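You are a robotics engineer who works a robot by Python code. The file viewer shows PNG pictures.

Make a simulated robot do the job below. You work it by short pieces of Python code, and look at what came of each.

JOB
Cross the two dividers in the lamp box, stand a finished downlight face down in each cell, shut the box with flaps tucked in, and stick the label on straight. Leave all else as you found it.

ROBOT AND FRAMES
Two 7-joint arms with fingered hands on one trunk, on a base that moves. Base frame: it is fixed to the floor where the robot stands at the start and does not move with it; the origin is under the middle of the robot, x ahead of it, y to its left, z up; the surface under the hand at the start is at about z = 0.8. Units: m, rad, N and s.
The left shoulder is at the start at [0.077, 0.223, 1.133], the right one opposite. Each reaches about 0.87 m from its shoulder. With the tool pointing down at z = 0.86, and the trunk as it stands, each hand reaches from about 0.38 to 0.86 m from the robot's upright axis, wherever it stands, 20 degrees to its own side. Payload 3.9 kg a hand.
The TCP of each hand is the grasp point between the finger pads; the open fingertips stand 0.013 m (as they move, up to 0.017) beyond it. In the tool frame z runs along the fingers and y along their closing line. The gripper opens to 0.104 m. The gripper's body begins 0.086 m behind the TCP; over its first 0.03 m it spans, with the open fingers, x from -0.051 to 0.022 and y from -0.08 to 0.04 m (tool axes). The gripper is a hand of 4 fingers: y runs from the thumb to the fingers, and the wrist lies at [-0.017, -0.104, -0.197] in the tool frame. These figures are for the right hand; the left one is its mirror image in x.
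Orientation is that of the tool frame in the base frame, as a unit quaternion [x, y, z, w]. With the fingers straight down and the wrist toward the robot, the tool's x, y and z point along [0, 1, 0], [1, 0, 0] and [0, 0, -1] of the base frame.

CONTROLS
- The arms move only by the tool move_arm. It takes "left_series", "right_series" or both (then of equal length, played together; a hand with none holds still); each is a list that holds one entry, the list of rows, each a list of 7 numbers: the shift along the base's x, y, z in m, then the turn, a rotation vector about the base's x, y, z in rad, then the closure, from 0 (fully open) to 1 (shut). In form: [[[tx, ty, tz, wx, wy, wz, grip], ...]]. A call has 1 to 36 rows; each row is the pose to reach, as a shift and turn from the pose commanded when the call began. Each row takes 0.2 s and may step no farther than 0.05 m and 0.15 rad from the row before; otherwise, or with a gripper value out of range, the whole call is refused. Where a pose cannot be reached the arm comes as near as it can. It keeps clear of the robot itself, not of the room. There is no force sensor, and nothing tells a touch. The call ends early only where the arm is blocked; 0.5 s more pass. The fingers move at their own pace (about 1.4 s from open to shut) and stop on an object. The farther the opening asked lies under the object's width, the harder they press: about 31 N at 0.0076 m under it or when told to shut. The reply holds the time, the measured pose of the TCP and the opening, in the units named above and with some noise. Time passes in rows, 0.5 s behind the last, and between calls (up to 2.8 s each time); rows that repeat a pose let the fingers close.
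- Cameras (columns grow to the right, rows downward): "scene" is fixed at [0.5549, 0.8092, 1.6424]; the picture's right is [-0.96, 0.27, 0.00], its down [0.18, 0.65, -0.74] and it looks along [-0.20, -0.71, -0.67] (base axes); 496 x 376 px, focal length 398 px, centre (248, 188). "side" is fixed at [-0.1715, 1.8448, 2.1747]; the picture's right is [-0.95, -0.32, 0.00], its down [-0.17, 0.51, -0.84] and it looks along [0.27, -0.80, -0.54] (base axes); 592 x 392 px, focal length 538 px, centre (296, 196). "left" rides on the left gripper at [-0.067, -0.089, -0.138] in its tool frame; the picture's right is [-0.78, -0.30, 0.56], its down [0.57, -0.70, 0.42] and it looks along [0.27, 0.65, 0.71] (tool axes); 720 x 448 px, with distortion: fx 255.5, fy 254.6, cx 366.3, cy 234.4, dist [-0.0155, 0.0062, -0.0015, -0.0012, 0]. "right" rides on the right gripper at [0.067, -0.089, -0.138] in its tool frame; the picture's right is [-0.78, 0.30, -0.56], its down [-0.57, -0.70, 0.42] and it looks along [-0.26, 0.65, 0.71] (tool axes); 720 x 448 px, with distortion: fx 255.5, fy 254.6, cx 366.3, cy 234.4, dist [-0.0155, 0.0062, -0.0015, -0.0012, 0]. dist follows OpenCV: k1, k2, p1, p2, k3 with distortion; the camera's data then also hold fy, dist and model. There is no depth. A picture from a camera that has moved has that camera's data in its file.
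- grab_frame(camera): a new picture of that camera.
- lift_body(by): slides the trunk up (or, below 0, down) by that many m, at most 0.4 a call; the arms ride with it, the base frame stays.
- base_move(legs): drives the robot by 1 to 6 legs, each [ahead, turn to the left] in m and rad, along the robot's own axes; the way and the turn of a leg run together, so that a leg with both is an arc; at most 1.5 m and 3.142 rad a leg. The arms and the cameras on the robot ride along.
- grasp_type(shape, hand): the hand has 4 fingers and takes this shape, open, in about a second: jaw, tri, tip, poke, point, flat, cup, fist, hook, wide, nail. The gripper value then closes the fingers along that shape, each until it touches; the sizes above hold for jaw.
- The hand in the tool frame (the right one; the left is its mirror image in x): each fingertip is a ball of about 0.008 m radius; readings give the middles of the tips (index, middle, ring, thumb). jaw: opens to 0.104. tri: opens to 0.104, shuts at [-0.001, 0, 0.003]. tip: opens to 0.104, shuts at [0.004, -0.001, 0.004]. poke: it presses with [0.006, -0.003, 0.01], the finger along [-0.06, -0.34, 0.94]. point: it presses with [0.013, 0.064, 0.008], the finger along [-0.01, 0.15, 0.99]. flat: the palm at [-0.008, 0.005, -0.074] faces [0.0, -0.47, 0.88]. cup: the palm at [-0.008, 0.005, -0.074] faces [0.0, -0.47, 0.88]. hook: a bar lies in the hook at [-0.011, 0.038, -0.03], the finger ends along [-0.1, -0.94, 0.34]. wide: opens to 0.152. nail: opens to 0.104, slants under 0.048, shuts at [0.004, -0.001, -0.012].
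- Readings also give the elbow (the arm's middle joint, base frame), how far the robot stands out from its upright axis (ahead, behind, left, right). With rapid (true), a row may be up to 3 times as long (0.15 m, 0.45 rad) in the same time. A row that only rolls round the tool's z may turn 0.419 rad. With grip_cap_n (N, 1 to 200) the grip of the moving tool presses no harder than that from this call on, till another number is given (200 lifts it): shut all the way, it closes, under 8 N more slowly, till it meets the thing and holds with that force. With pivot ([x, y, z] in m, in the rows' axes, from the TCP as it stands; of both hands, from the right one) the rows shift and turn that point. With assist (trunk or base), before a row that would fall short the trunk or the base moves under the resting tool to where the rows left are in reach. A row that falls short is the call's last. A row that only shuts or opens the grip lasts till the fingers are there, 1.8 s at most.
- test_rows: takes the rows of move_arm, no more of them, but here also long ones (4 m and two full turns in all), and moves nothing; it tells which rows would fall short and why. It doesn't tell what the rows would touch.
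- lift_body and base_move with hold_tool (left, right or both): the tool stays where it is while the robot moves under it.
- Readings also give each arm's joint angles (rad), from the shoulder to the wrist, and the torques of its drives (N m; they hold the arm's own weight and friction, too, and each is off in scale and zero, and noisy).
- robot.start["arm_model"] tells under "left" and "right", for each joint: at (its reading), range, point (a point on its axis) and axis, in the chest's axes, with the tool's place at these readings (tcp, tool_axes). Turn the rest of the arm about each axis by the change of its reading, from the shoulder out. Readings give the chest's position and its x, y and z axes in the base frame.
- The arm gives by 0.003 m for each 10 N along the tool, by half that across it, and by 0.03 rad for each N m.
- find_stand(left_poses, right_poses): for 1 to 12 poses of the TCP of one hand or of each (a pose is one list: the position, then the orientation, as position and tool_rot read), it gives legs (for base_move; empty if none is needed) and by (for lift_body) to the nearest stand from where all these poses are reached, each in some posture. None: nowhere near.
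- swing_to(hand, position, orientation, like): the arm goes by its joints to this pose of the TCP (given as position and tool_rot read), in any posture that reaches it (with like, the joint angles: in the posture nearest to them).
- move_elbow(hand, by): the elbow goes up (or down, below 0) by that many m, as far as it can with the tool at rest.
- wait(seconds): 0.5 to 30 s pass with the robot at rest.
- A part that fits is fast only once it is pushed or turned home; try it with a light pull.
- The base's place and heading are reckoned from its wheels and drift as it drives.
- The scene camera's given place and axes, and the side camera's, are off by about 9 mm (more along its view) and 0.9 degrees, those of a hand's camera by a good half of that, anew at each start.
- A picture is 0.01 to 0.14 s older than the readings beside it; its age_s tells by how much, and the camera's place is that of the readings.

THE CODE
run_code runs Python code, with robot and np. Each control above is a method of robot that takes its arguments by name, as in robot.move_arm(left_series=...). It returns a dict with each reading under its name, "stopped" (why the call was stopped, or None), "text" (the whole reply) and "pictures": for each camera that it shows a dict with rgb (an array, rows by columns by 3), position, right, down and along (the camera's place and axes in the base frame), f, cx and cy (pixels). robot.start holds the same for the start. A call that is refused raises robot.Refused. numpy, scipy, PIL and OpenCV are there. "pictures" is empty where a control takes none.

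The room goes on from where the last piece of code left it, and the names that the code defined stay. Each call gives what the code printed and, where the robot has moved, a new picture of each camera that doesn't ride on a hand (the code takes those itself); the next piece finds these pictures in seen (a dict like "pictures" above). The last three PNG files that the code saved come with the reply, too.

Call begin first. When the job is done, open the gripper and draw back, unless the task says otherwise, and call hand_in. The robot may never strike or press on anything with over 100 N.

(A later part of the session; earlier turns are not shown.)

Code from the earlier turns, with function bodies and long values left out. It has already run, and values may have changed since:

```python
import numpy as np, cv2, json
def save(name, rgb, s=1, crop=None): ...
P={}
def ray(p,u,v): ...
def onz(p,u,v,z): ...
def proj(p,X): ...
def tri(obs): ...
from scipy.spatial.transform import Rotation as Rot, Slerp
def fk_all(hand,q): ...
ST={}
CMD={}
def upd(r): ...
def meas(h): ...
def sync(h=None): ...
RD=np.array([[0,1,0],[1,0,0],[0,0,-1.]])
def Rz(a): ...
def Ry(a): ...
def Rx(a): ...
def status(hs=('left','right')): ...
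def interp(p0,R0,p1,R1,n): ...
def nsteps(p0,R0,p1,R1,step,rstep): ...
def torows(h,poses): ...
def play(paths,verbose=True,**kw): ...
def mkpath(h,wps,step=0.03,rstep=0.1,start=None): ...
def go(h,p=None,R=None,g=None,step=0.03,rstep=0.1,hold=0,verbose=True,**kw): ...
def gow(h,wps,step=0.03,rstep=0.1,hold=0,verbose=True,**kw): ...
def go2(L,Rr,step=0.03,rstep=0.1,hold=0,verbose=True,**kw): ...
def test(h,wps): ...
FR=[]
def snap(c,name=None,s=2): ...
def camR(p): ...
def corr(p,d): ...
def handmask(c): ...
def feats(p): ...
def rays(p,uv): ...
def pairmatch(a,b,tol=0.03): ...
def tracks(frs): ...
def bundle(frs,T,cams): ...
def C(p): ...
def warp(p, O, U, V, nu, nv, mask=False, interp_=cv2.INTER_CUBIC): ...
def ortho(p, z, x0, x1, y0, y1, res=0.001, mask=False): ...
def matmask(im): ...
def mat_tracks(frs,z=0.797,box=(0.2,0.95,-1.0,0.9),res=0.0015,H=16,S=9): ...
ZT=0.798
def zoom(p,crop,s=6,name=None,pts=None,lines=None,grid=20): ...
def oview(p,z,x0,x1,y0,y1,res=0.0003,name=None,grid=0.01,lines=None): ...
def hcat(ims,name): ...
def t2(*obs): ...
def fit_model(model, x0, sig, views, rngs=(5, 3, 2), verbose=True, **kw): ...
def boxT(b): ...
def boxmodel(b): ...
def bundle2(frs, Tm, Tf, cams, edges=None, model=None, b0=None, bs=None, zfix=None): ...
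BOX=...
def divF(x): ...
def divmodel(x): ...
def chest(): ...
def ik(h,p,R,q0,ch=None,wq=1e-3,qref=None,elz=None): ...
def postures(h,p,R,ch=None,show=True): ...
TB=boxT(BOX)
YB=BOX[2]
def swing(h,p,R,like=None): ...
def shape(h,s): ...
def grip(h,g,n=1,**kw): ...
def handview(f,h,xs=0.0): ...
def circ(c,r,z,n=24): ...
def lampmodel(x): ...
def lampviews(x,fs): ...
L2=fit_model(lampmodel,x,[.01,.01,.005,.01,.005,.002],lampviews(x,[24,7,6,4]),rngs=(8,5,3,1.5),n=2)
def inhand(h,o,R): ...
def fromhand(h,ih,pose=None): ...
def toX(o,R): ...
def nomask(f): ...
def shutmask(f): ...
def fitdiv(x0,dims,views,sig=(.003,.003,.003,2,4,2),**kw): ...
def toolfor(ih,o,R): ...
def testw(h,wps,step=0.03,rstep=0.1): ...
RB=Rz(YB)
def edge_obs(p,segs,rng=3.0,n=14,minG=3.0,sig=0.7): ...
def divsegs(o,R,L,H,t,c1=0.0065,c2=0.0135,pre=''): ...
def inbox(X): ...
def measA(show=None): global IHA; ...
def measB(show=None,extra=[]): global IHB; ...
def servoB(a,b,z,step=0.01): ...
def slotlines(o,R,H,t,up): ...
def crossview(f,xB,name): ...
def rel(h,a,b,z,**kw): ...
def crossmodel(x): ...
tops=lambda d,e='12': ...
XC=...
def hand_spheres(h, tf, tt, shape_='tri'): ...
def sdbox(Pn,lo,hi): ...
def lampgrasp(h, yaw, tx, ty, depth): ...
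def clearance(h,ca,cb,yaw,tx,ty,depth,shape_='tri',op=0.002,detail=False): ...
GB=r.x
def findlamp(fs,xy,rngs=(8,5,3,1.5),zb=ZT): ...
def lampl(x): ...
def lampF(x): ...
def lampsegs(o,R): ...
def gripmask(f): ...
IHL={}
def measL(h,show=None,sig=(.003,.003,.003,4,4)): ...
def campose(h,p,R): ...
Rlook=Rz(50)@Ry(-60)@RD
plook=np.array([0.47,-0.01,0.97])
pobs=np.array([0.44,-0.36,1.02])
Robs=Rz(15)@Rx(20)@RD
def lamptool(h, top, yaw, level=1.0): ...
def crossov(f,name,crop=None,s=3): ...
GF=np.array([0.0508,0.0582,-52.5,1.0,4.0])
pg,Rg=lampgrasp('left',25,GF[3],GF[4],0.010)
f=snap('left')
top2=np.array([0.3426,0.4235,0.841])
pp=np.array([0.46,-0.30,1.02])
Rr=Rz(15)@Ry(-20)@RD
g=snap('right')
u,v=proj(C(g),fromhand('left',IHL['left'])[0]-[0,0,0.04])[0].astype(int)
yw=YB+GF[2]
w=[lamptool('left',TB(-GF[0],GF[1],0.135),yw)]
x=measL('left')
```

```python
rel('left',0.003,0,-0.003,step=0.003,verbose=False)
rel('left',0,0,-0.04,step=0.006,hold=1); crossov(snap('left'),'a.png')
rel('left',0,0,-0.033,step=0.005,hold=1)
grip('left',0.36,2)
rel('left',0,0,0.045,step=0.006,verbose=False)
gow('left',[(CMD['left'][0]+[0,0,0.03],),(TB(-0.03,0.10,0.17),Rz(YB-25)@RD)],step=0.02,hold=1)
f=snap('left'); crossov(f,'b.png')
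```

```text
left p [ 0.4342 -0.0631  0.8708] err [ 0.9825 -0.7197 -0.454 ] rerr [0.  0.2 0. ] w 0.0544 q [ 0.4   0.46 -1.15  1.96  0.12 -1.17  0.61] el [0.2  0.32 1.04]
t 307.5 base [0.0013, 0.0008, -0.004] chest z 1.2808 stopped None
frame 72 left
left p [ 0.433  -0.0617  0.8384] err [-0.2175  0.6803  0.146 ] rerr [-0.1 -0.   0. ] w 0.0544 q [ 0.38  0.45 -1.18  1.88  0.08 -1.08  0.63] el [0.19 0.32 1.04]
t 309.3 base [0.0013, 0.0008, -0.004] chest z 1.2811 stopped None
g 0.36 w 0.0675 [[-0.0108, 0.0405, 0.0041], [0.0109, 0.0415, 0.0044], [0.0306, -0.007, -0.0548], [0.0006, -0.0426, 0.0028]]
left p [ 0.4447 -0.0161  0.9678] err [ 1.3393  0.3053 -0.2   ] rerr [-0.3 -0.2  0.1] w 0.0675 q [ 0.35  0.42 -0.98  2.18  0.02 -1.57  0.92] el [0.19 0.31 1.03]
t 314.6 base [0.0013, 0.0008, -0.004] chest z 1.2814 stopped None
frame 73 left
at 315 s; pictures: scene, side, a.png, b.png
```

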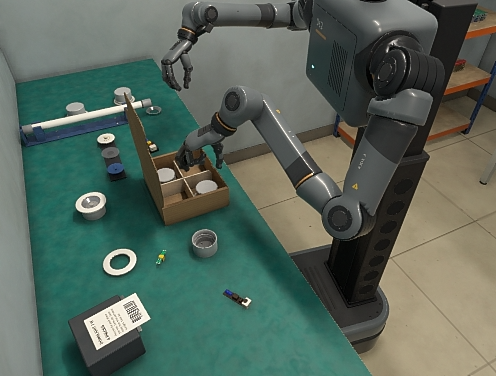

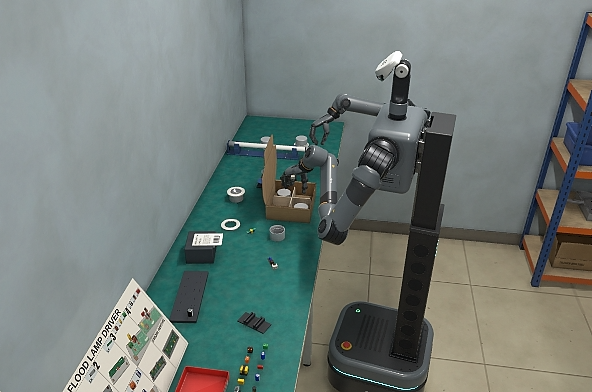

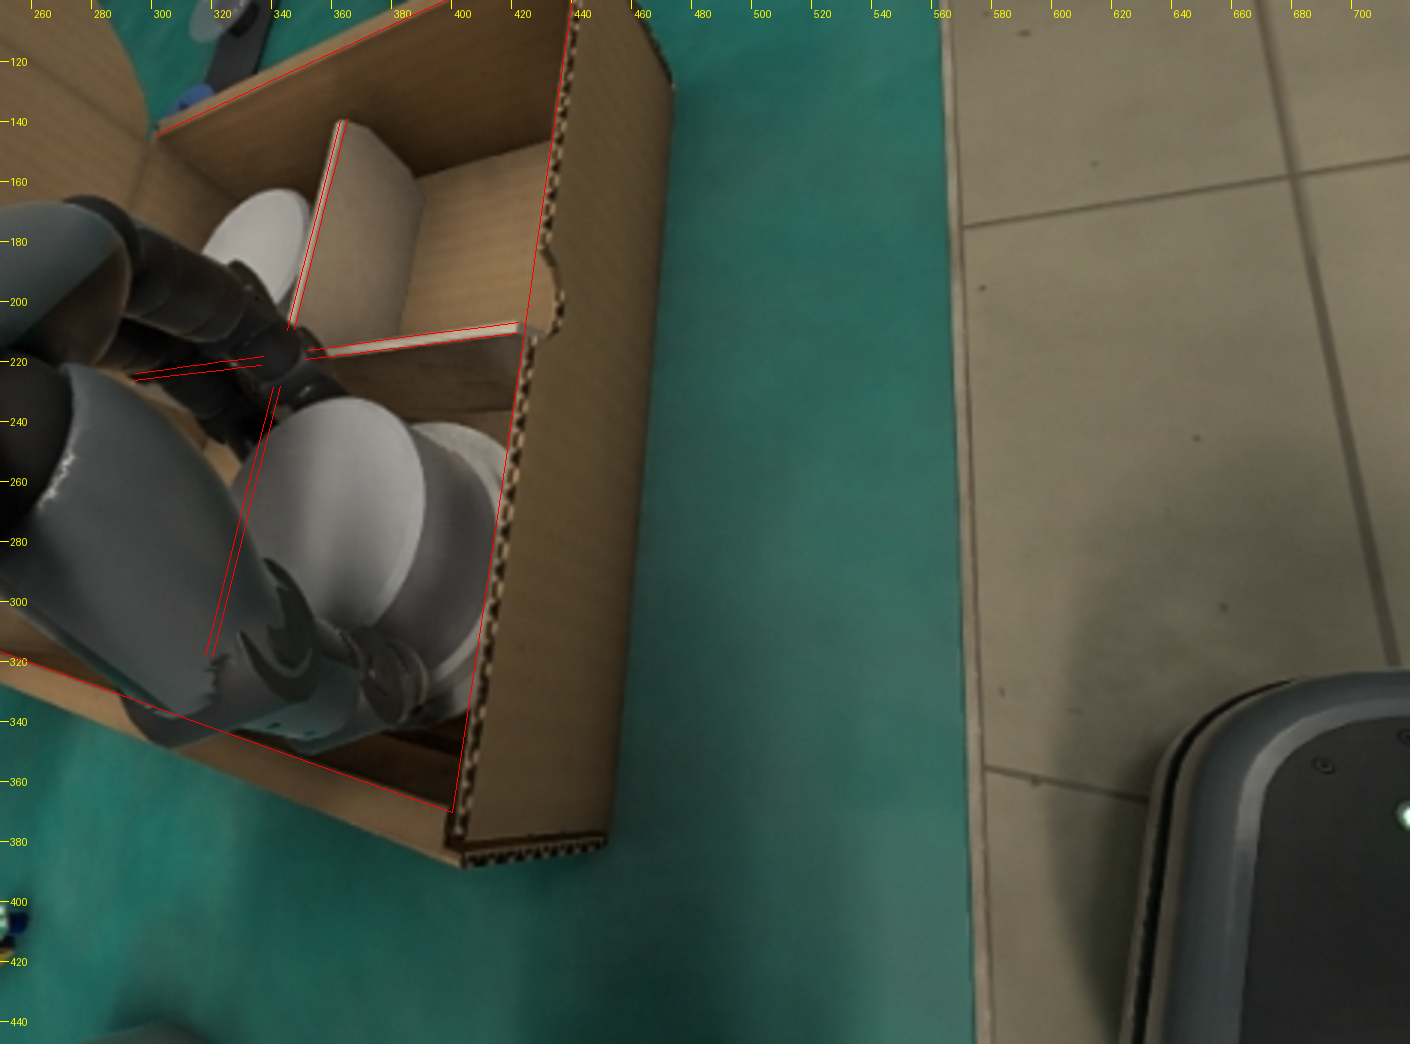

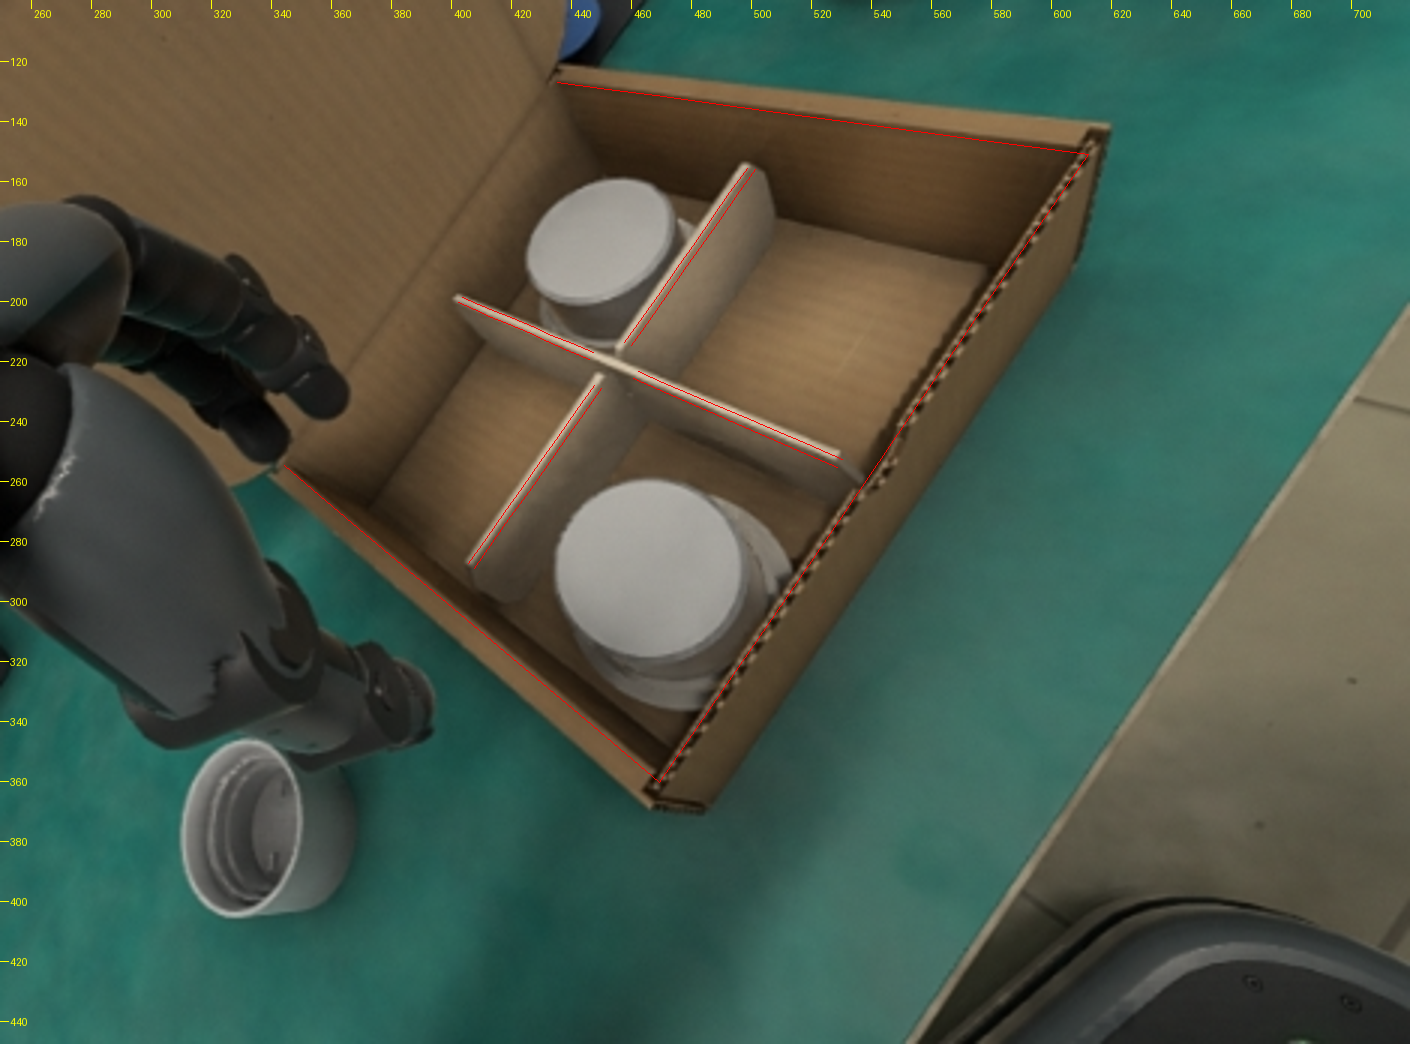

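```python
L3=findlamp([15,16,20,21],t2((15,562,552),(16,683,573),(21,980,710))[0][:2]); L4=findlamp([15,16],t2((15,407,375),(16,648,436))[0][:2])
print('edge',onz(C(73),1409/3+250,305/3+100,ZT),onz(C(73),897/3+250,1043/3+100,ZT),onz(C(20),1,85,ZT),onz(C(20),301,447,ZT),onz(C(16),472,438,ZT))
print('far wall corner',onz(C(15),304,161,ZT),onz(C(15),0,93,ZT))
print('leg foot',onz(C(20),126,274,0),onz(P['side'],307,366,0))
print('tube', t2((15,405,725),(16,526,583)),t2((15,176,180),(16,592,313)))
ims=[oview(f,0.2,-0.5,0.6,-0.6,0.6,0.002,grid=0.1) for f in(50,20)]
hcat(ims,'a.png')
q=lambda R:[float(a) for a in Rot.from_matrix(R).as_quat()]
for L in(L3,L4):
    print(robot.find_stand(right_poses=[[L[0],L[1],0.835,*q(Rz(-35)@RD)],[L[0],L[1],0.97,*q(Rz(-35)@RD)]])['text'])
```

```text
fit [ 0.643  -0.7189] [(72, 0.22), (72, 0.22), (52, 0.26), (54, 0.11)]
fit [ 0.822 -0.643] [(72, 0.22), (72, 0.2)]
edge [ 0.3482 -0.2619  0.798 ] [ 0.3071 -0.0121  0.798 ] [0.2949 0.0457 0.798 ] [ 0.3912 -0.5196  0.798 ] [ 0.4909 -1.0897  0.798 ]
far wall corner [ 1.0955 -1.0041  0.798 ] [ 0.9943 -0.4384  0.798 ]
leg foot [0.3436 0.049  0.    ] [0.3623 0.0936 0.    ]
tube (array([ 0.5458, -0.5879,  0.8423]), [0.0019003733132724855, 0.0019003733132724376]) (array([ 0.9609, -0.5107,  0.8659]), [3.100802818881525e-05, 3.1008028188824856e-05])
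legs: [[0.0, -0.983], [0.2704, 0.0], [0.0, 0.983]]
by: 0.0
legs: [[0.0, -0.785], [0.3182, 0.0], [0.0, 0.785]]
by: -0.1
at 315 s; pictures: scene, side, a.png
```

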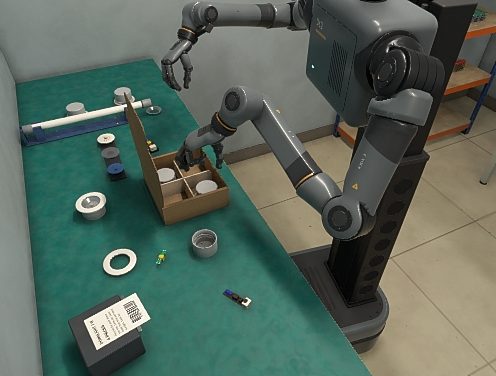

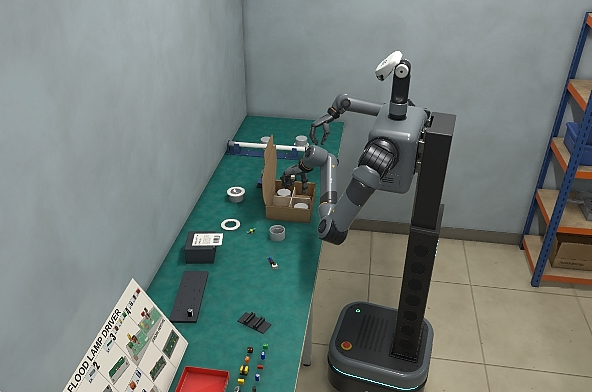

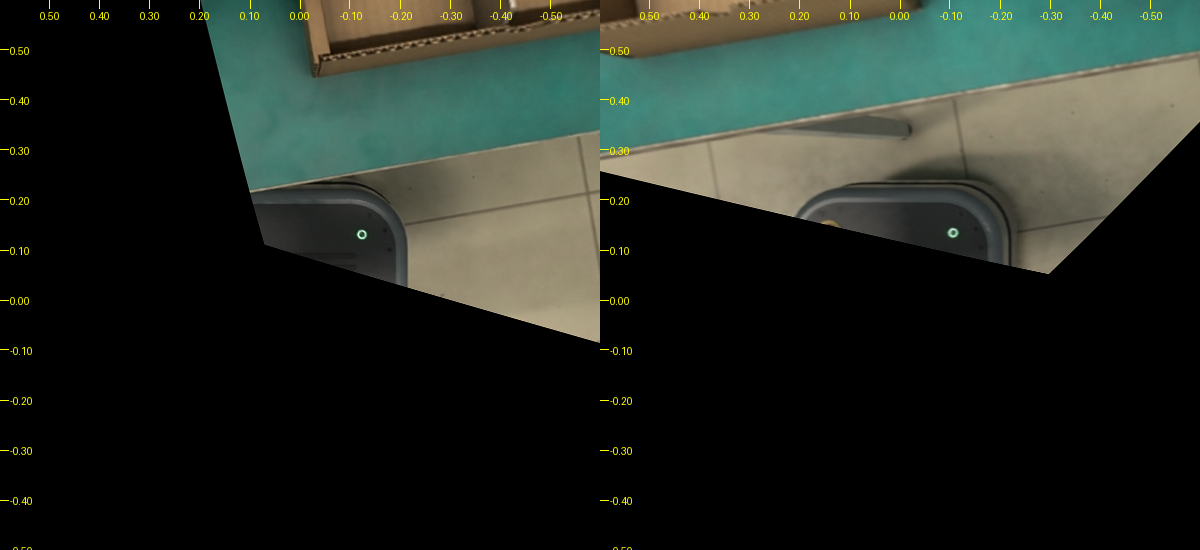

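```python
def bestm(h,p,R,ch):
    ps=[x for x in postures(h,p,R,ch,show=False)[:4] if x[1]<0.002]
    return [(round(float(x[2]),2),x[0][[1,3,5]].round(1).tolist()) for x in ps[1:3]]
for S,hd in(((0.12,-0.36),20),((0.14,-0.36),25),((0.12,-0.38),0),((0.12,-0.38),40)):
    ch=(np.array([*S,1.25]),Rz(hd)); print(S,hd)
    print('  L4',bestm('right',[*L4[:2],0.835],Rz(-20)@RD,ch),'L3',bestm('right',[*L3[:2],0.835],Rz(-20)@RD,ch))
    print('  BL',bestm('right',TB(0.046,0.048,0.04),Rz(YB+49)@RD,ch),'FR',bestm('right',TB(-0.05,-0.058,0.04),Rz(YB+52)@RD,ch),'FRhi',bestm('right',TB(-0.05,-0.058,0.15),Rz(YB+52)@RD,ch))
```

```text
(0.12, -0.36) 20
  L4 [(0.92, [0.8, 1.5, -1.1]), (0.94, [1.2, 1.6, -0.9])] L3 [(0.46, [0.6, 2.1, -1.0]), (0.46, [1.0, 2.1, -0.9])]
  BL [(0.69, [0.3, 1.6, -1.1]), (0.8, [0.4, 1.7, -0.9])] FR [(0.4, [0.6, 2.1, -1.1]), (0.38, [0.7, 2.1, -1.0])] FRhi [(0.16, [0.6, 2.4, -1.4]), (0.13, [0.8, 2.4, -1.3])]
(0.14, -0.36) 25
  L4 [(0.85, [0.7, 1.7, -1.1]), (0.82, [1.2, 1.7, -1.0])] L3 [(0.39, [0.5, 2.1, -1.0]), (0.29, [0.8, 2.1, -0.9])]
  BL [(0.78, [0.4, 1.7, -1.1]), (0.75, [0.5, 1.8, -1.0])] FR [(0.34, [0.6, 2.2, -1.2]), (0.32, [0.8, 2.2, -1.1])] FRhi [(0.08, [0.7, 2.4, -1.4]), (0.05, [0.8, 2.5, -1.3])]
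(0.12, -0.38) 0
  L4 [(0.88, [0.5, 1.2, -1.1]), (1.06, [0.8, 1.3, -0.9])] L3 [(0.59, [0.8, 1.9, -1.1]), (0.56, [1.2, 2.0, -1.0])]
  BL [(0.14, [-0.3, 1.1, -1.0]), (0.27, [-0.1, 1.2, -0.8])] FR [(0.67, [0.3, 1.8, -1.0]), (0.66, [0.3, 1.9, -0.9])] FRhi [(0.46, [0.2, 2.0, -1.3]), (0.44, [0.3, 2.1, -1.2])]
(0.12, -0.38) 40
  L4 [(0.76, [0.7, 1.7, -1.1]), (0.62, [1.1, 1.7, -0.9])] L3 [(0.33, [0.2, 2.1, -1.0]), (0.11, [0.5, 2.1, -0.8])]
  BL [(0.65, [0.6, 1.9, -1.1]), (0.63, [0.8, 1.9, -1.0])] FR [(0.26, [0.8, 2.3, -1.2]), (0.23, [1.0, 2.3, -1.1])] FRhi [(0.0, [0.8, 2.5, -1.5]), (0.0, [0.8, 2.5, -1.5])]
at 315 s; pictures: none, as the robot has not moved
```

```python
go('left',[0.46,0.22,1.03],RD,g=0.8)
pp=np.array([0.46,-0.28,1.03]); go('right',pp,RD,g=0.8)
for h,s in(('left',1),('right',-1)):
    p=CMD[h][0]; swing(h,p,RD,postures(h,p,RD,show=False)[0][0])
def lift(by):
    upd(robot.lift_body(by=by)); sync(); status()
lift(0.20)
print(ST['stands out'])
```

```text
left p [0.4593 0.2198 1.0303] err [-0.7 -0.2  0.3] rerr [ 0.   0.2 -0.1] w 0.0206 q [ 0.02  0.78 -0.31  2.48  0.37 -1.58  0.76] el [0.1  0.42 1.07]
t 316.9 base [0.0013, 0.0008, -0.004] chest z 1.2812 stopped None
right p [ 0.46   -0.2789  1.0295] err [ 0.   1.1 -0.5] rerr [-0.  0.  0.] w 0.0202 q [-0.15  1.22 -0.14  2.48  0.64 -1.25  0.9 ] el [ 0.07 -0.49  1.18]
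t 318.5 base [0.0013, 0.0008, -0.004] chest z 1.2812 stopped None
left p [0.459  0.2191 1.0305] err [-1.  -0.9  0.5] rerr [ 0.2  0.2 -0.2] w 0.0206 q [ 0.01  0.75 -0.31  2.47  0.35 -1.58  0.74] el [0.1  0.41 1.06]
t 319.4 base [0.0013, 0.0008, -0.004] chest z 1.2822 stopped None
right p [ 0.4603 -0.2792  1.03  ] err [0.3 0.8 0. ] rerr [0. 0. 0.] w 0.0202 q [-0.11  0.79 -0.09  2.46  0.49 -1.5   0.61] el [ 0.07 -0.43  1.08]
t 320.6 base [0.0013, 0.0008, -0.004] chest z 1.2821 stopped None
left p [0.4609 0.2209 1.2293] err [0. 0. 0.] rerr [0. 0. 0.] w 0.0206 q [ 0.02  0.74 -0.3   2.48  0.35 -1.6   0.73] el [0.11 0.41 1.26]
right p [ 0.4611 -0.2792  1.2293] err [0. 0. 0.] rerr [0. 0. 0.] w 0.0202 q [-0.11  0.78 -0.09  2.46  0.49 -1.51  0.6 ] el [ 0.07 -0.43  1.27]
t 323.6 base [0.0013, 0.0008, -0.004] chest z 1.4796 stopped None
[0.519, 0.235, 0.486, 0.504]
at 324 s; pictures: scene, side
```

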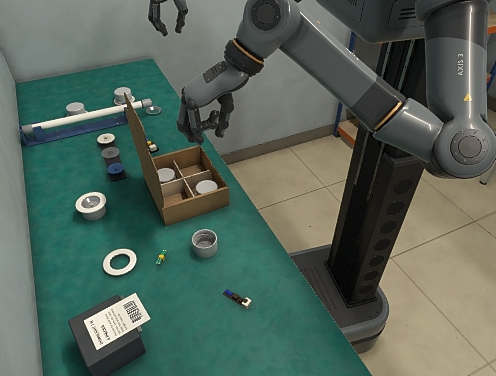

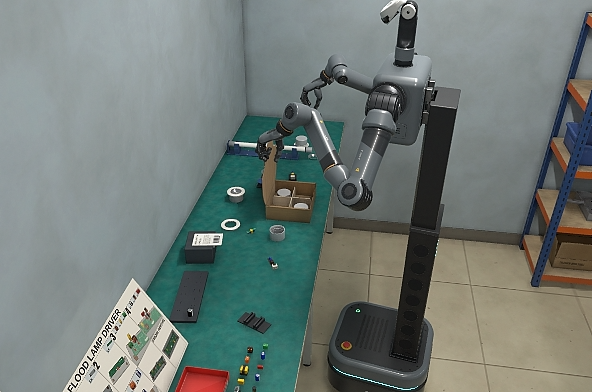

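```python
sh=onz(P['side'],529,285,0); print('shelf foot',sh,onz(P['scene'],466,133,0))
def drive(legs):
    r=upd(robot.base_move(legs=[[float(a),float(b)] for a,b in legs])); sync(); status(); 
    if r['stopped']: print(r['text'])
def driveto(x,y,hd,back=False):
    x0,y0,h0=ST['robot x, y, heading']; d=np.hypot(x-x0,y-y0); a=np.arctan2(y-y0,x-x0)
    if back: a+=np.pi; d=-d
    wr=lambda t:(t+np.pi)%(2*np.pi)-np.pi
    drive([[0,wr(a-h0)],[d,0],[0,wr(np.radians(hd)-a)]])
if np.linalg.norm(sh[:2]-[0.05,-0.3])>0.8: driveto(0.10,-0.38,20)
```

```text
shelf foot [-0.7117 -0.9069  0.    ] [-1.5983 -1.069   0.    ]
left p [ 0.4426 -0.0267  1.2298] err [0. 0. 0.] rerr [0. 0. 0.] w 0.0206 q [ 0.01  0.74 -0.3   2.48  0.35 -1.59  0.73] el [0.04 0.03 1.26]
right p [ 0.6162 -0.4945  1.23  ] err [0. 0. 0.] rerr [0. 0. 0.] w 0.0202 q [-0.11  0.78 -0.09  2.46  0.49 -1.51  0.6 ] el [ 0.3  -0.77  1.27]
t 333.4 base [0.0863, -0.3946, 0.359] chest z 1.4793 stopped None
at 333 s; pictures: scene, side
```

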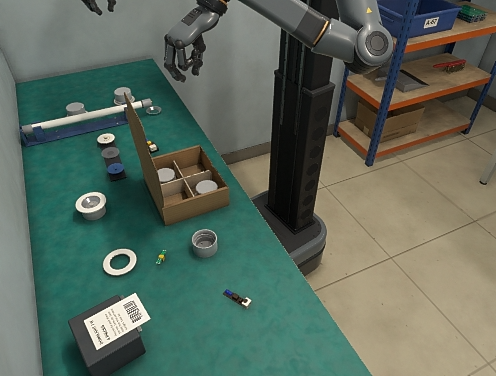

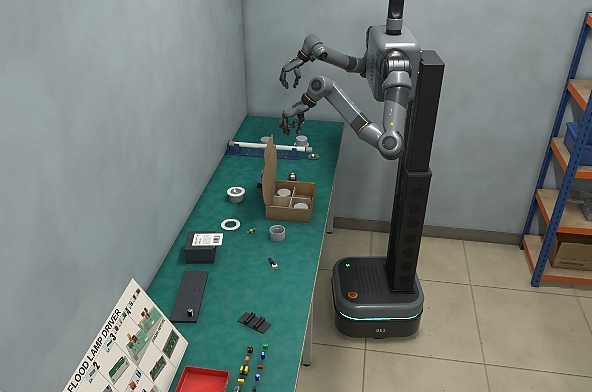

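```python
lift(-0.20)
go('left',[0.42,0.02,1.0],Rz(5)@RD,hold=1)
f=shutmask(snap('left')); g=snap('right')
crossov(f,'a.png',(250,0,720,448),3); save('b.png',g['rgb'],2)
```

```text
left p [ 0.4424 -0.0278  1.0314] err [0. 0. 0.] rerr [0. 0. 0.] w 0.0206 q [ 0.01  0.74 -0.3   2.48  0.35 -1.59  0.73] el [0.04 0.03 1.06]
right p [ 0.617  -0.496   1.0311] err [0. 0. 0.] rerr [0. 0. 0.] w 0.0202 q [-0.11  0.78 -0.09  2.46  0.49 -1.51  0.6 ] el [ 0.3  -0.77  1.07]
t 336.5 base [0.0863, -0.3946, 0.359] chest z 1.2805 stopped None
left p [0.4198 0.0218 0.9996] err [-0.2  1.8 -0.4] rerr [ 0.1  0.1 -0.1] w 0.0206 q [-0.18  0.82 -0.06  2.42  0.65 -1.33  0.32] el [-0.02  0.03  1.08]
t 337.4 base [0.0863, -0.3946, 0.359] chest z 1.2805 stopped None
frame 74 left
frame 75 right
at 337 s; pictures: scene, side, a.png, b.png
```

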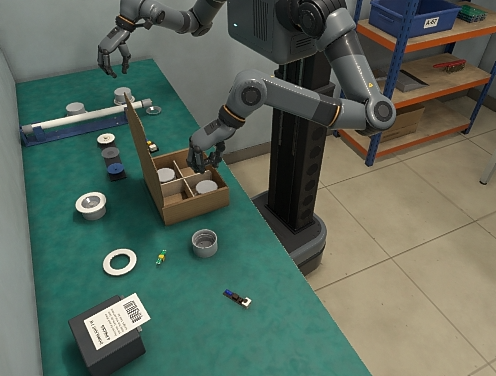

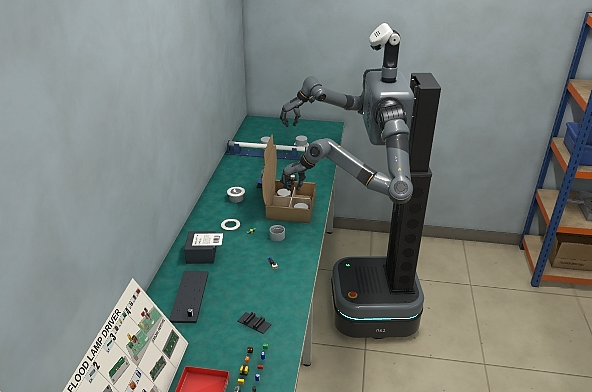

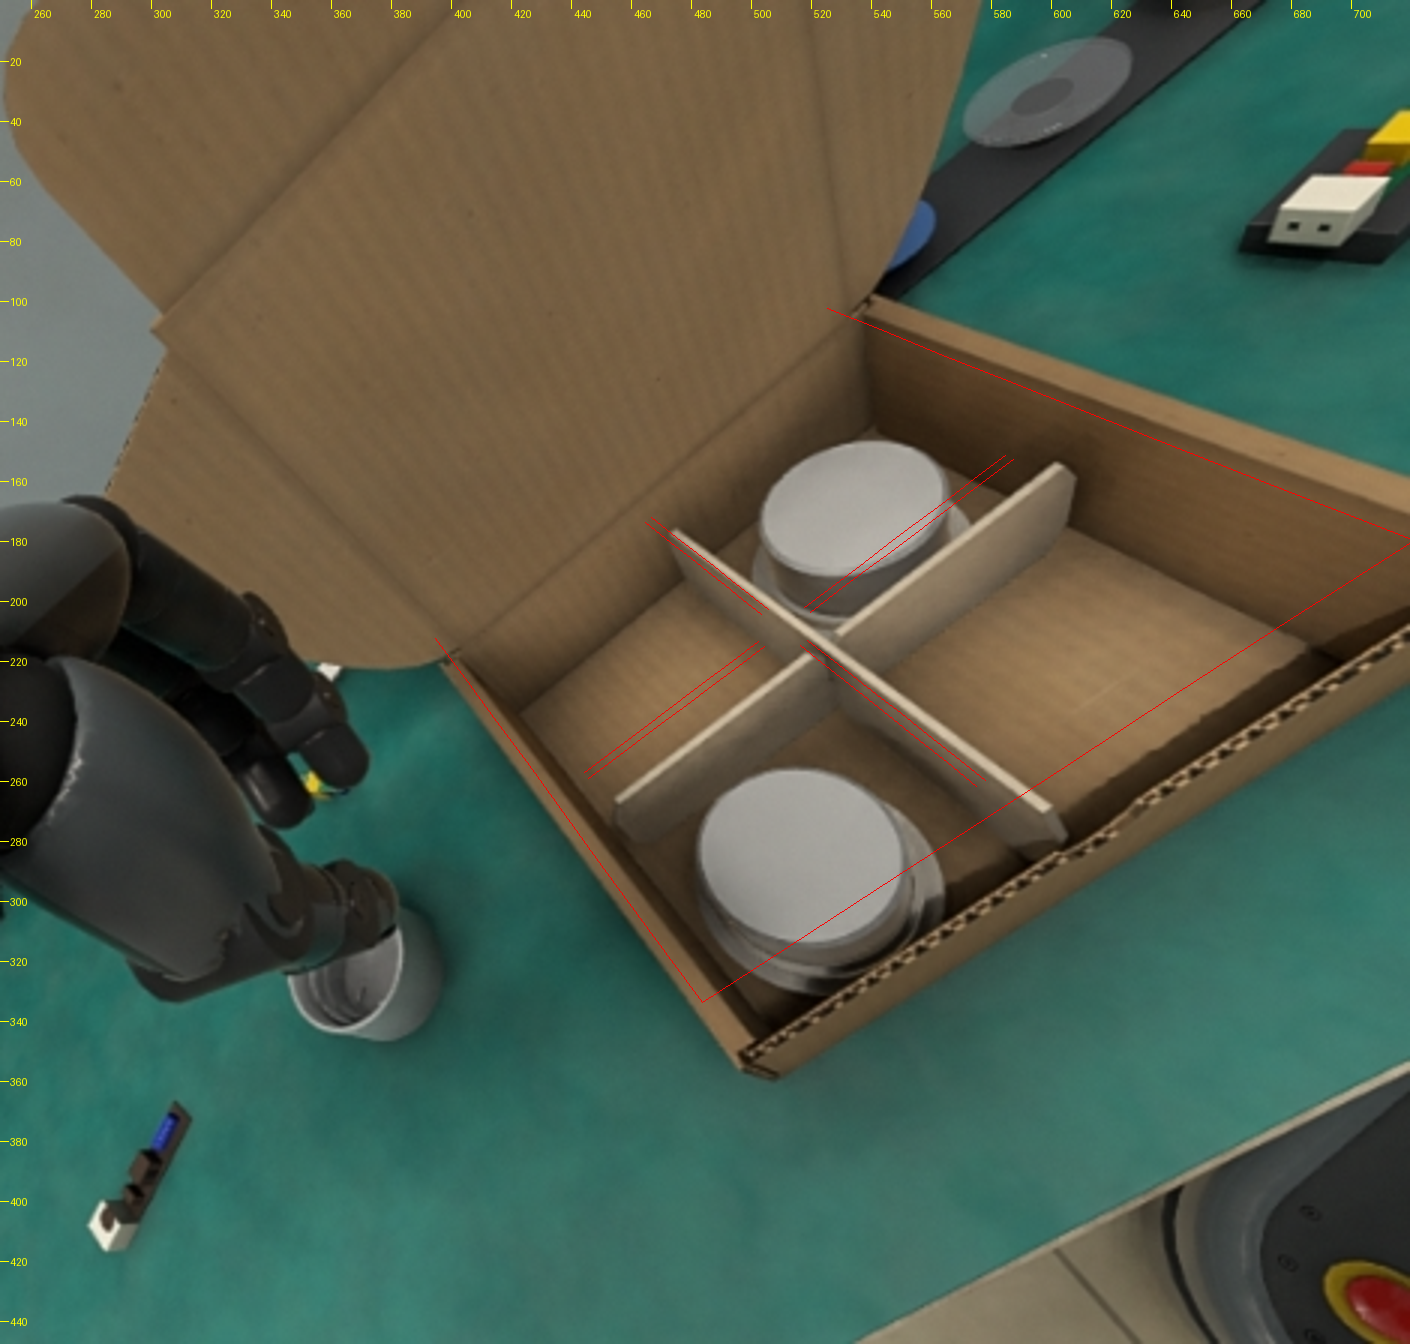

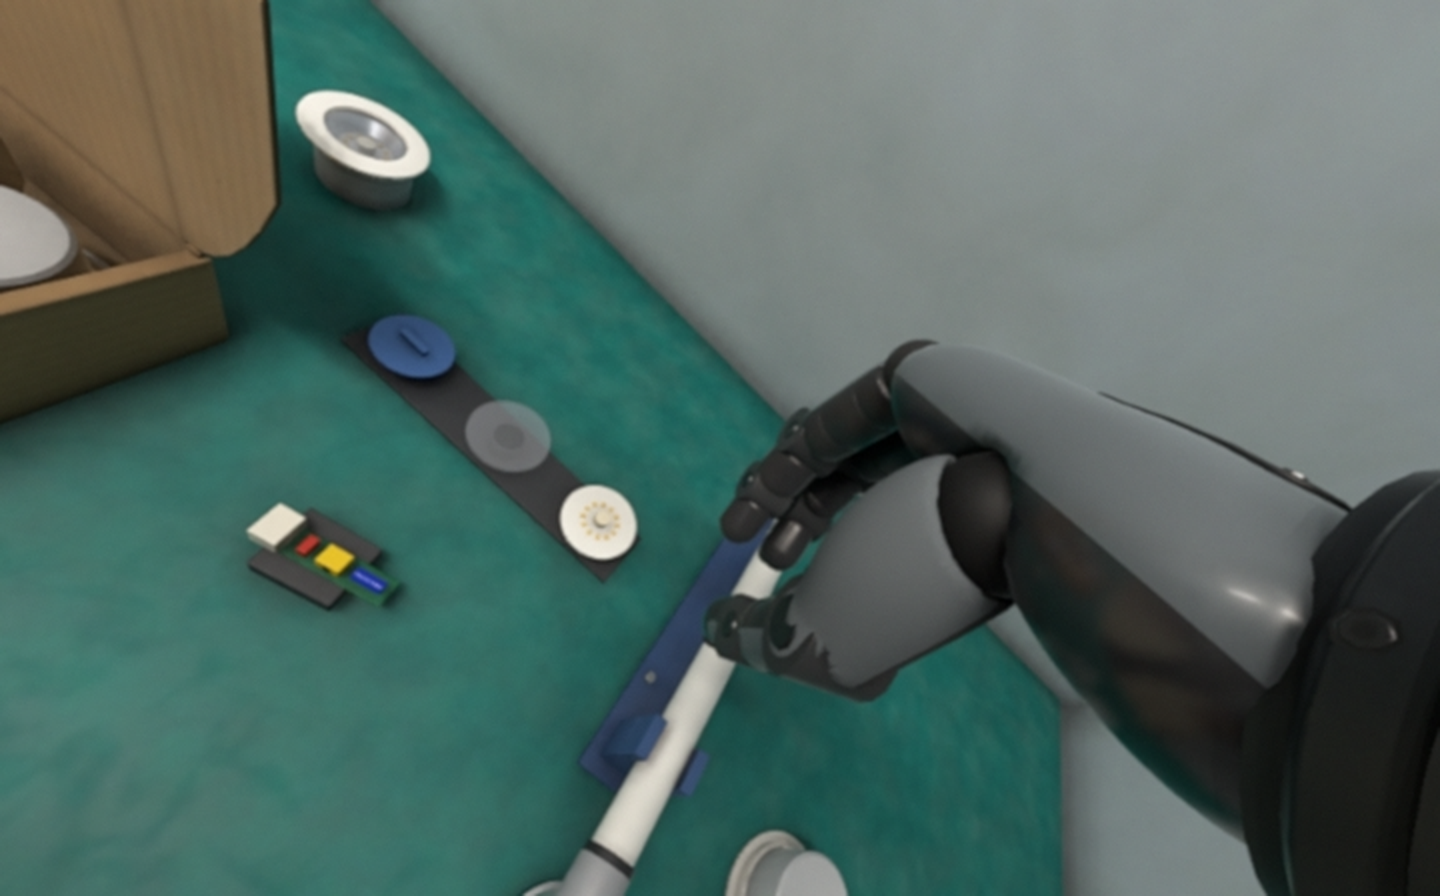

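```python
BOX0=BOX.copy()
def setbox(x):
    global BOX,TB,YB,RB
    BOX=BOX.copy(); BOX[:3]=x[:3]; TB=boxT(BOX); YB=BOX[2]; RB=Rz(YB)
def from0(X):
    X=np.array(X,float); X=np.r_[X[:2],X[2] if len(X)==3 else ZT]
    return TB(*(Rz(BOX0[2]).T@(X-boxT(BOX0)(0,0,0))))
a=onz(C(f),455.5,266.5,ZT+0.0545); b=onz(C(f),603,154.5,ZT+0.0545); c=(a+b)/2; yaw=np.degrees(np.arctan2(*(a-b)[[1,0]]))-90
print(c,yaw,np.linalg.norm(a-b))
go('left',[0.41,0.08,0.98],Rz(-15)@RD,hold=1); f2=shutmask(snap('left'))
X0=XC.copy(); X0[:2]=c[:2]; X0[2]=yaw
V=[(f,['Lti','Lto','Rti','Rto','Fbo']+tops('A')+tops('B')),(f2,['Rti','Rto','Lti','Lto','Fbo']+tops('A')+tops('B'))]
XC=fit_model(crossmodel,X0,[.005,.005,1,.001,.001,1,1,.00002,.00002],V,rngs=(4,3,1.5)); setbox(XC)
crossov(f2,'a.png',(250,0,720,448),3)
l3=from0(L3[:2]); l4=from0(L4[:2]); print(l3,l4)
```

```text
[ 0.4757 -0.1175  0.8525] 10.639632812737958 0.18632319731480967
left p [0.4115 0.0806 0.979 ] err [ 1.5  0.6 -1. ] rerr [ 0.   0.2 -0.3] w 0.0206 q [-0.19  0.91  0.11  2.2   1.12 -1.23 -0.24] el [-0.02  0.05  1.1 ]
t 338.6 base [0.0863, -0.3946, 0.359] chest z 1.2804 stopped None
frame 76 left
fit [ 0.4763 -0.1165 10.7348 -0.0005 -0.0006 -0.0796  0.5186  0.0545  0.0545] [(179, 0.14), (181, 0.83)]
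[ 0.6389 -0.7231  0.798 ] [ 0.8167 -0.6444  0.798 ]
at 339 s; pictures: scene, side, a.png
```

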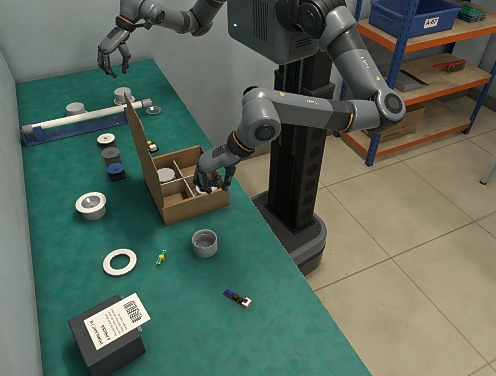

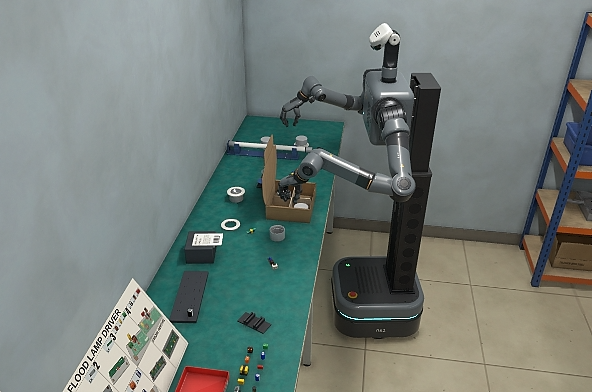

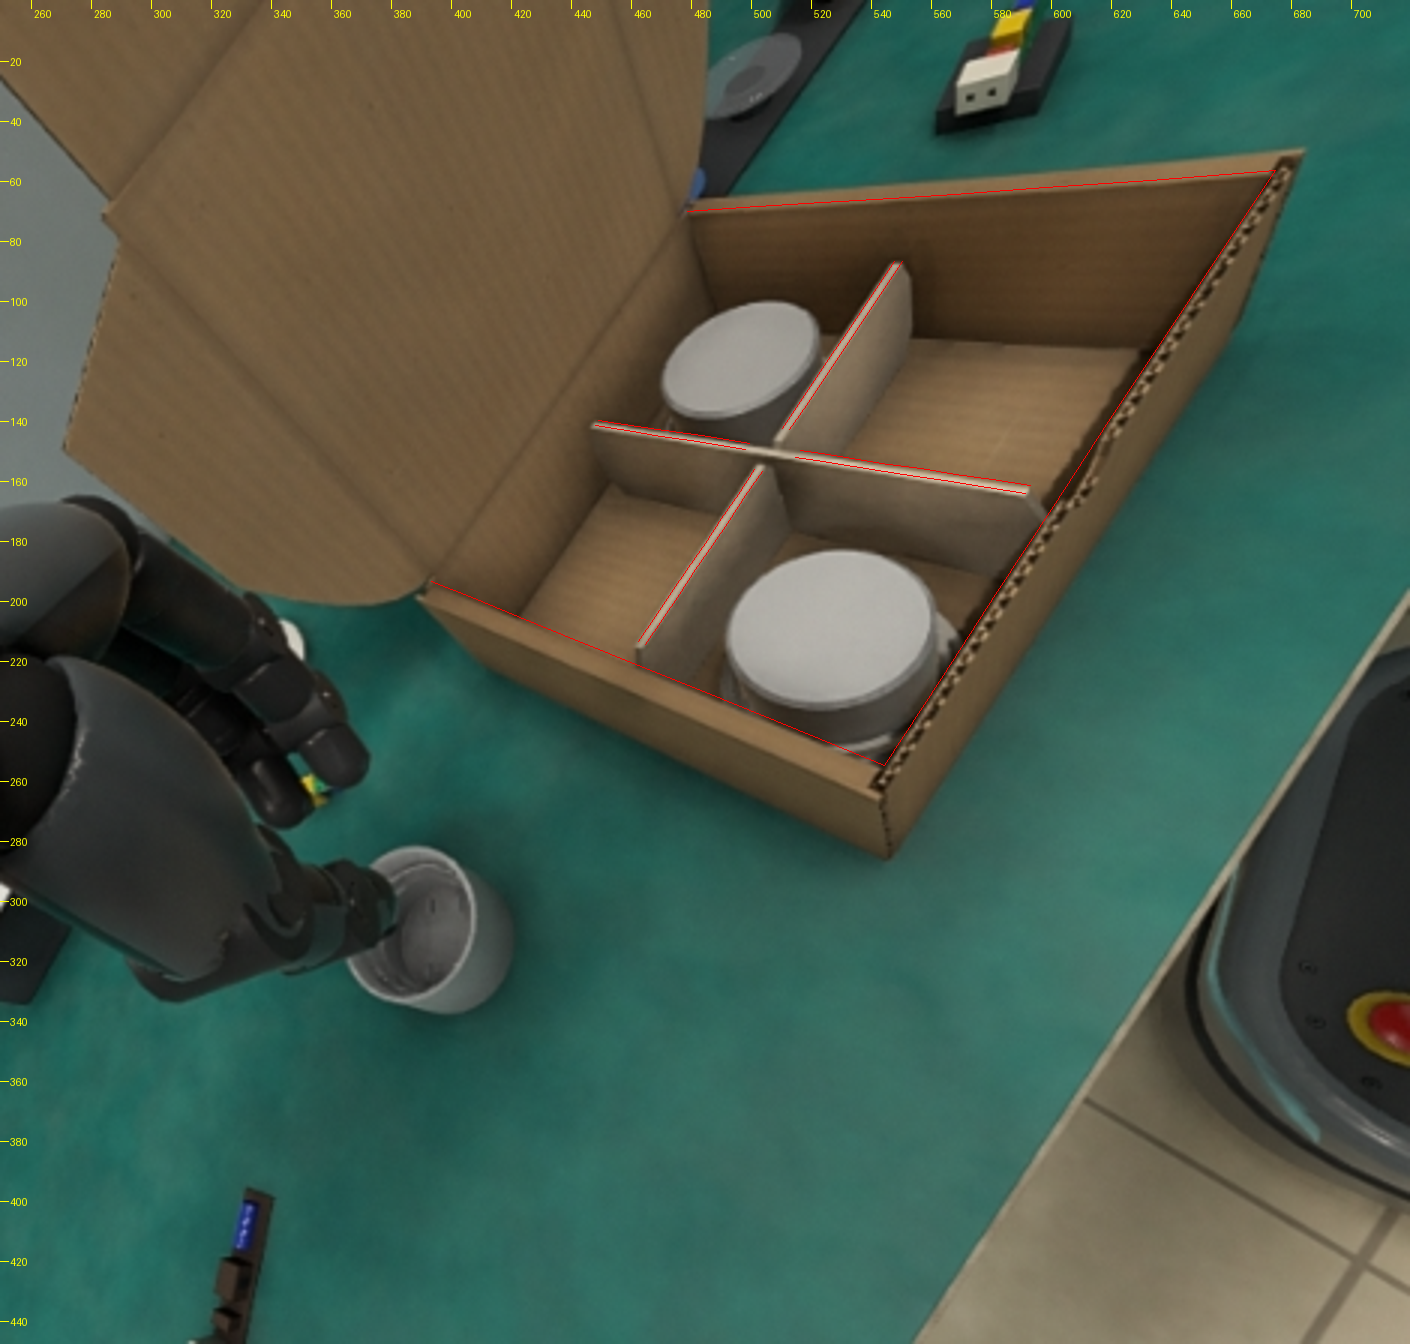

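```python
shape('right','tri')
top3=np.array([l3[0],l3[1],0.841]); pg,Rg=lampgrasp('right',5,GB[3],-GB[4],0.011)
w=[(top3+pg+[0,0,0.15],Rg,0.15),(top3+pg+[0,0,0.05],Rg)]
assert testw('right',w); gow('right',w,hold=2)
upd(robot.wait(seconds=1)); f=snap('right'); x3=findlamp([f],l3[:2]); print(x3[:2]-l3[:2])
zoom(f,(100,100,480,448),3,'a.png',lines=lampl(x3))
```

```text
every row is in reach
right p [ 0.6387 -0.7211  0.8835] err [-0.5729  1.4765 -0.0146] rerr [0.2 0.1 0.3] w 0.088 q [-0.52  0.57  0.19  2.08  0.29 -0.93  0.32] el [ 0.17 -0.77  1.06]
t 343.0 base [0.0863, -0.3946, 0.359] chest z 1.2803 stopped None
frame 77 right
fit [ 0.6338 -0.7232] [(58, 0.07)]
[-0.0052 -0.0001]
at 344 s; pictures: scene, side, a.png
```

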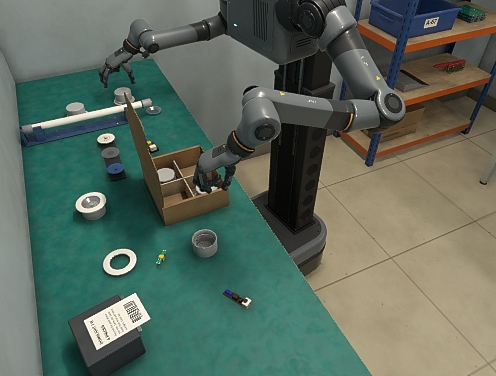

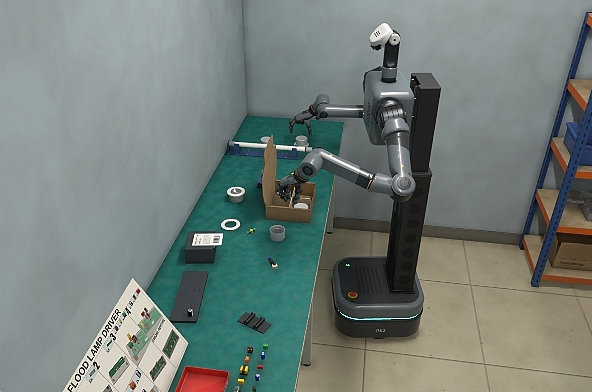

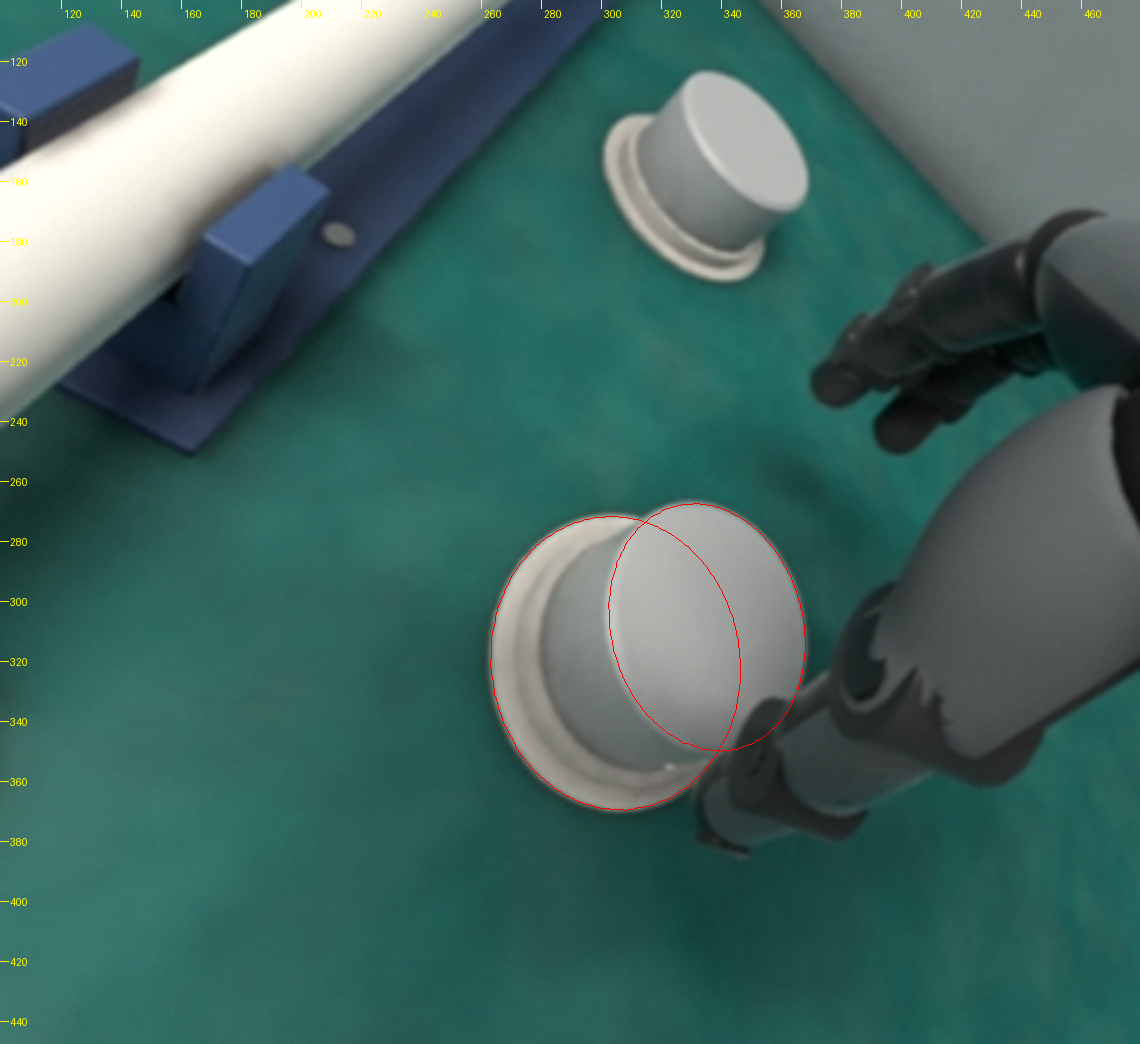

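```python
def picklamp(h,xy,pg,Rg):
    top=np.array([xy[0],xy[1],0.841])
    go(h,top+pg+[0,0,0.03],Rg,step=0.01,hold=2)
    f=snap(h); x=findlamp([f],xy[:2]); dd=x[:2]-xy[:2]; print('shift',dd)
    assert np.linalg.norm(dd)<0.004
    top[:2]+=dd/2
    go(h,top+pg,Rg,step=0.01,hold=1)
    grip(h,0.6,3,grip_cap_n=20)
    assert 0.05<ST[h+'_width']<0.065
    IHL[h]=inhand(h,top,np.eye(3))
    go(h,CMD[h][0]+[0,0,0.02],step=0.006,verbose=False)
    go(h,CMD[h][0]+[0,0,0.12],step=0.02,hold=1)
    return measL(h,'a.png')
x=picklamp('right',x3[:2],pg,Rg)
def loc(x,y,z):
    bx,by,bh=ST['robot x, y, heading']; return np.array([bx,by,0])+Rz(np.degrees(bh))@np.array([x,y,z])
HD=np.degrees(ST['robot x, y, heading'][2])
w=[(loc(0.50,-0.28,1.06),Rz(20)@Rg),(loc(0.48,-0.22,1.16),Rz(40)@Rg)]
assert testw('right',w); gow('right',w,step=0.02)
RlookL=Rz(HD-50)@Ry(-60)@RD; plookL=loc(0.45,-0.05,0.97); print(plookL,inbox(plookL))
wl=[(loc(0.45,0.25,1.0),Rz(HD-25)@Ry(-25)@RD,0.9),(loc(0.44,0.10,0.98),Rz(HD-45)@Ry(-50)@RD,0.9),(plookL,RlookL,0.9)]
print([inbox(a[0]) for a in wl]); testw('left',wl)
```

```text
right p [ 0.6334 -0.7222  0.8616] err [-0.7096  0.474  -1.9146] rerr [0.2 0.1 0.3] w 0.088 q [-0.53  0.55  0.16  2.04  0.26 -0.88  0.31] el [ 0.17 -0.76  1.06]
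t 345.0 base [0.0863, -0.3946, 0.359] chest z 1.2803 stopped None
frame 78 right
fit [ 0.6346 -0.7243] [(52, 0.27)]
shift [ 0.0008 -0.0011]
right p [ 0.6329 -0.7229  0.8319] err [-1.6295  0.3092 -1.6146] rerr [0.2 0.1 0.3] w 0.088 q [-0.51  0.51  0.13  1.96  0.22 -0.81  0.3 ] el [ 0.17 -0.75  1.05]
t 346.5 base [0.0863, -0.3946, 0.359] chest z 1.2803 stopped None
g 0.6 w 0.0542 [[0.0106, 0.0337, 0.004], [-0.0116, 0.0348, 0.0038], [-0.0303, -0.0069, -0.062], [-0.0005, -0.0385, 0.0026]]
right p [ 0.6339 -0.7227  0.9718] err [-0.6295  0.5092 -1.7146] rerr [0.  0.1 0. ] w 0.0526 q [-0.55  0.68  0.34  2.28  0.45 -1.13  0.35] el [ 0.18 -0.79  1.09]
t 351.2 base [0.0863, -0.3946, 0.359] chest z 1.28 stopped None
frame 79 right
fit [ 0.6326 -0.7243  0.9806 -0.3247 -1.0036] [(31, 0.03)]
lamp in box mm [  40.4 -626.3  182.6] tilt [-0.3 -1. ] in hand [-2.6 -0.7 -8.6]
every row is in reach
right p [ 0.6123 -0.4293  1.1589] err [-0.6937  2.6324 -1.1   ] rerr [0.1 0.2 0.4] w 0.0525 q [ 0.31  0.7  -0.03  2.51  0.75 -1.8   0.29] el [ 0.4  -0.7   1.08]
t 355.4 base [0.0863, -0.3946, 0.359] chest z 1.28 stopped None
[ 0.5252 -0.2833  0.97  ] [ 0.0169 -0.173   0.172 ]
[array([-0.0343,  0.1226,  0.202 ]), array([-0.0186, -0.0269,  0.182 ]), array([ 0.0169, -0.173 ,  0.172 ])]
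every row is in reach
at 355 s; pictures: scene, side, a.png
```

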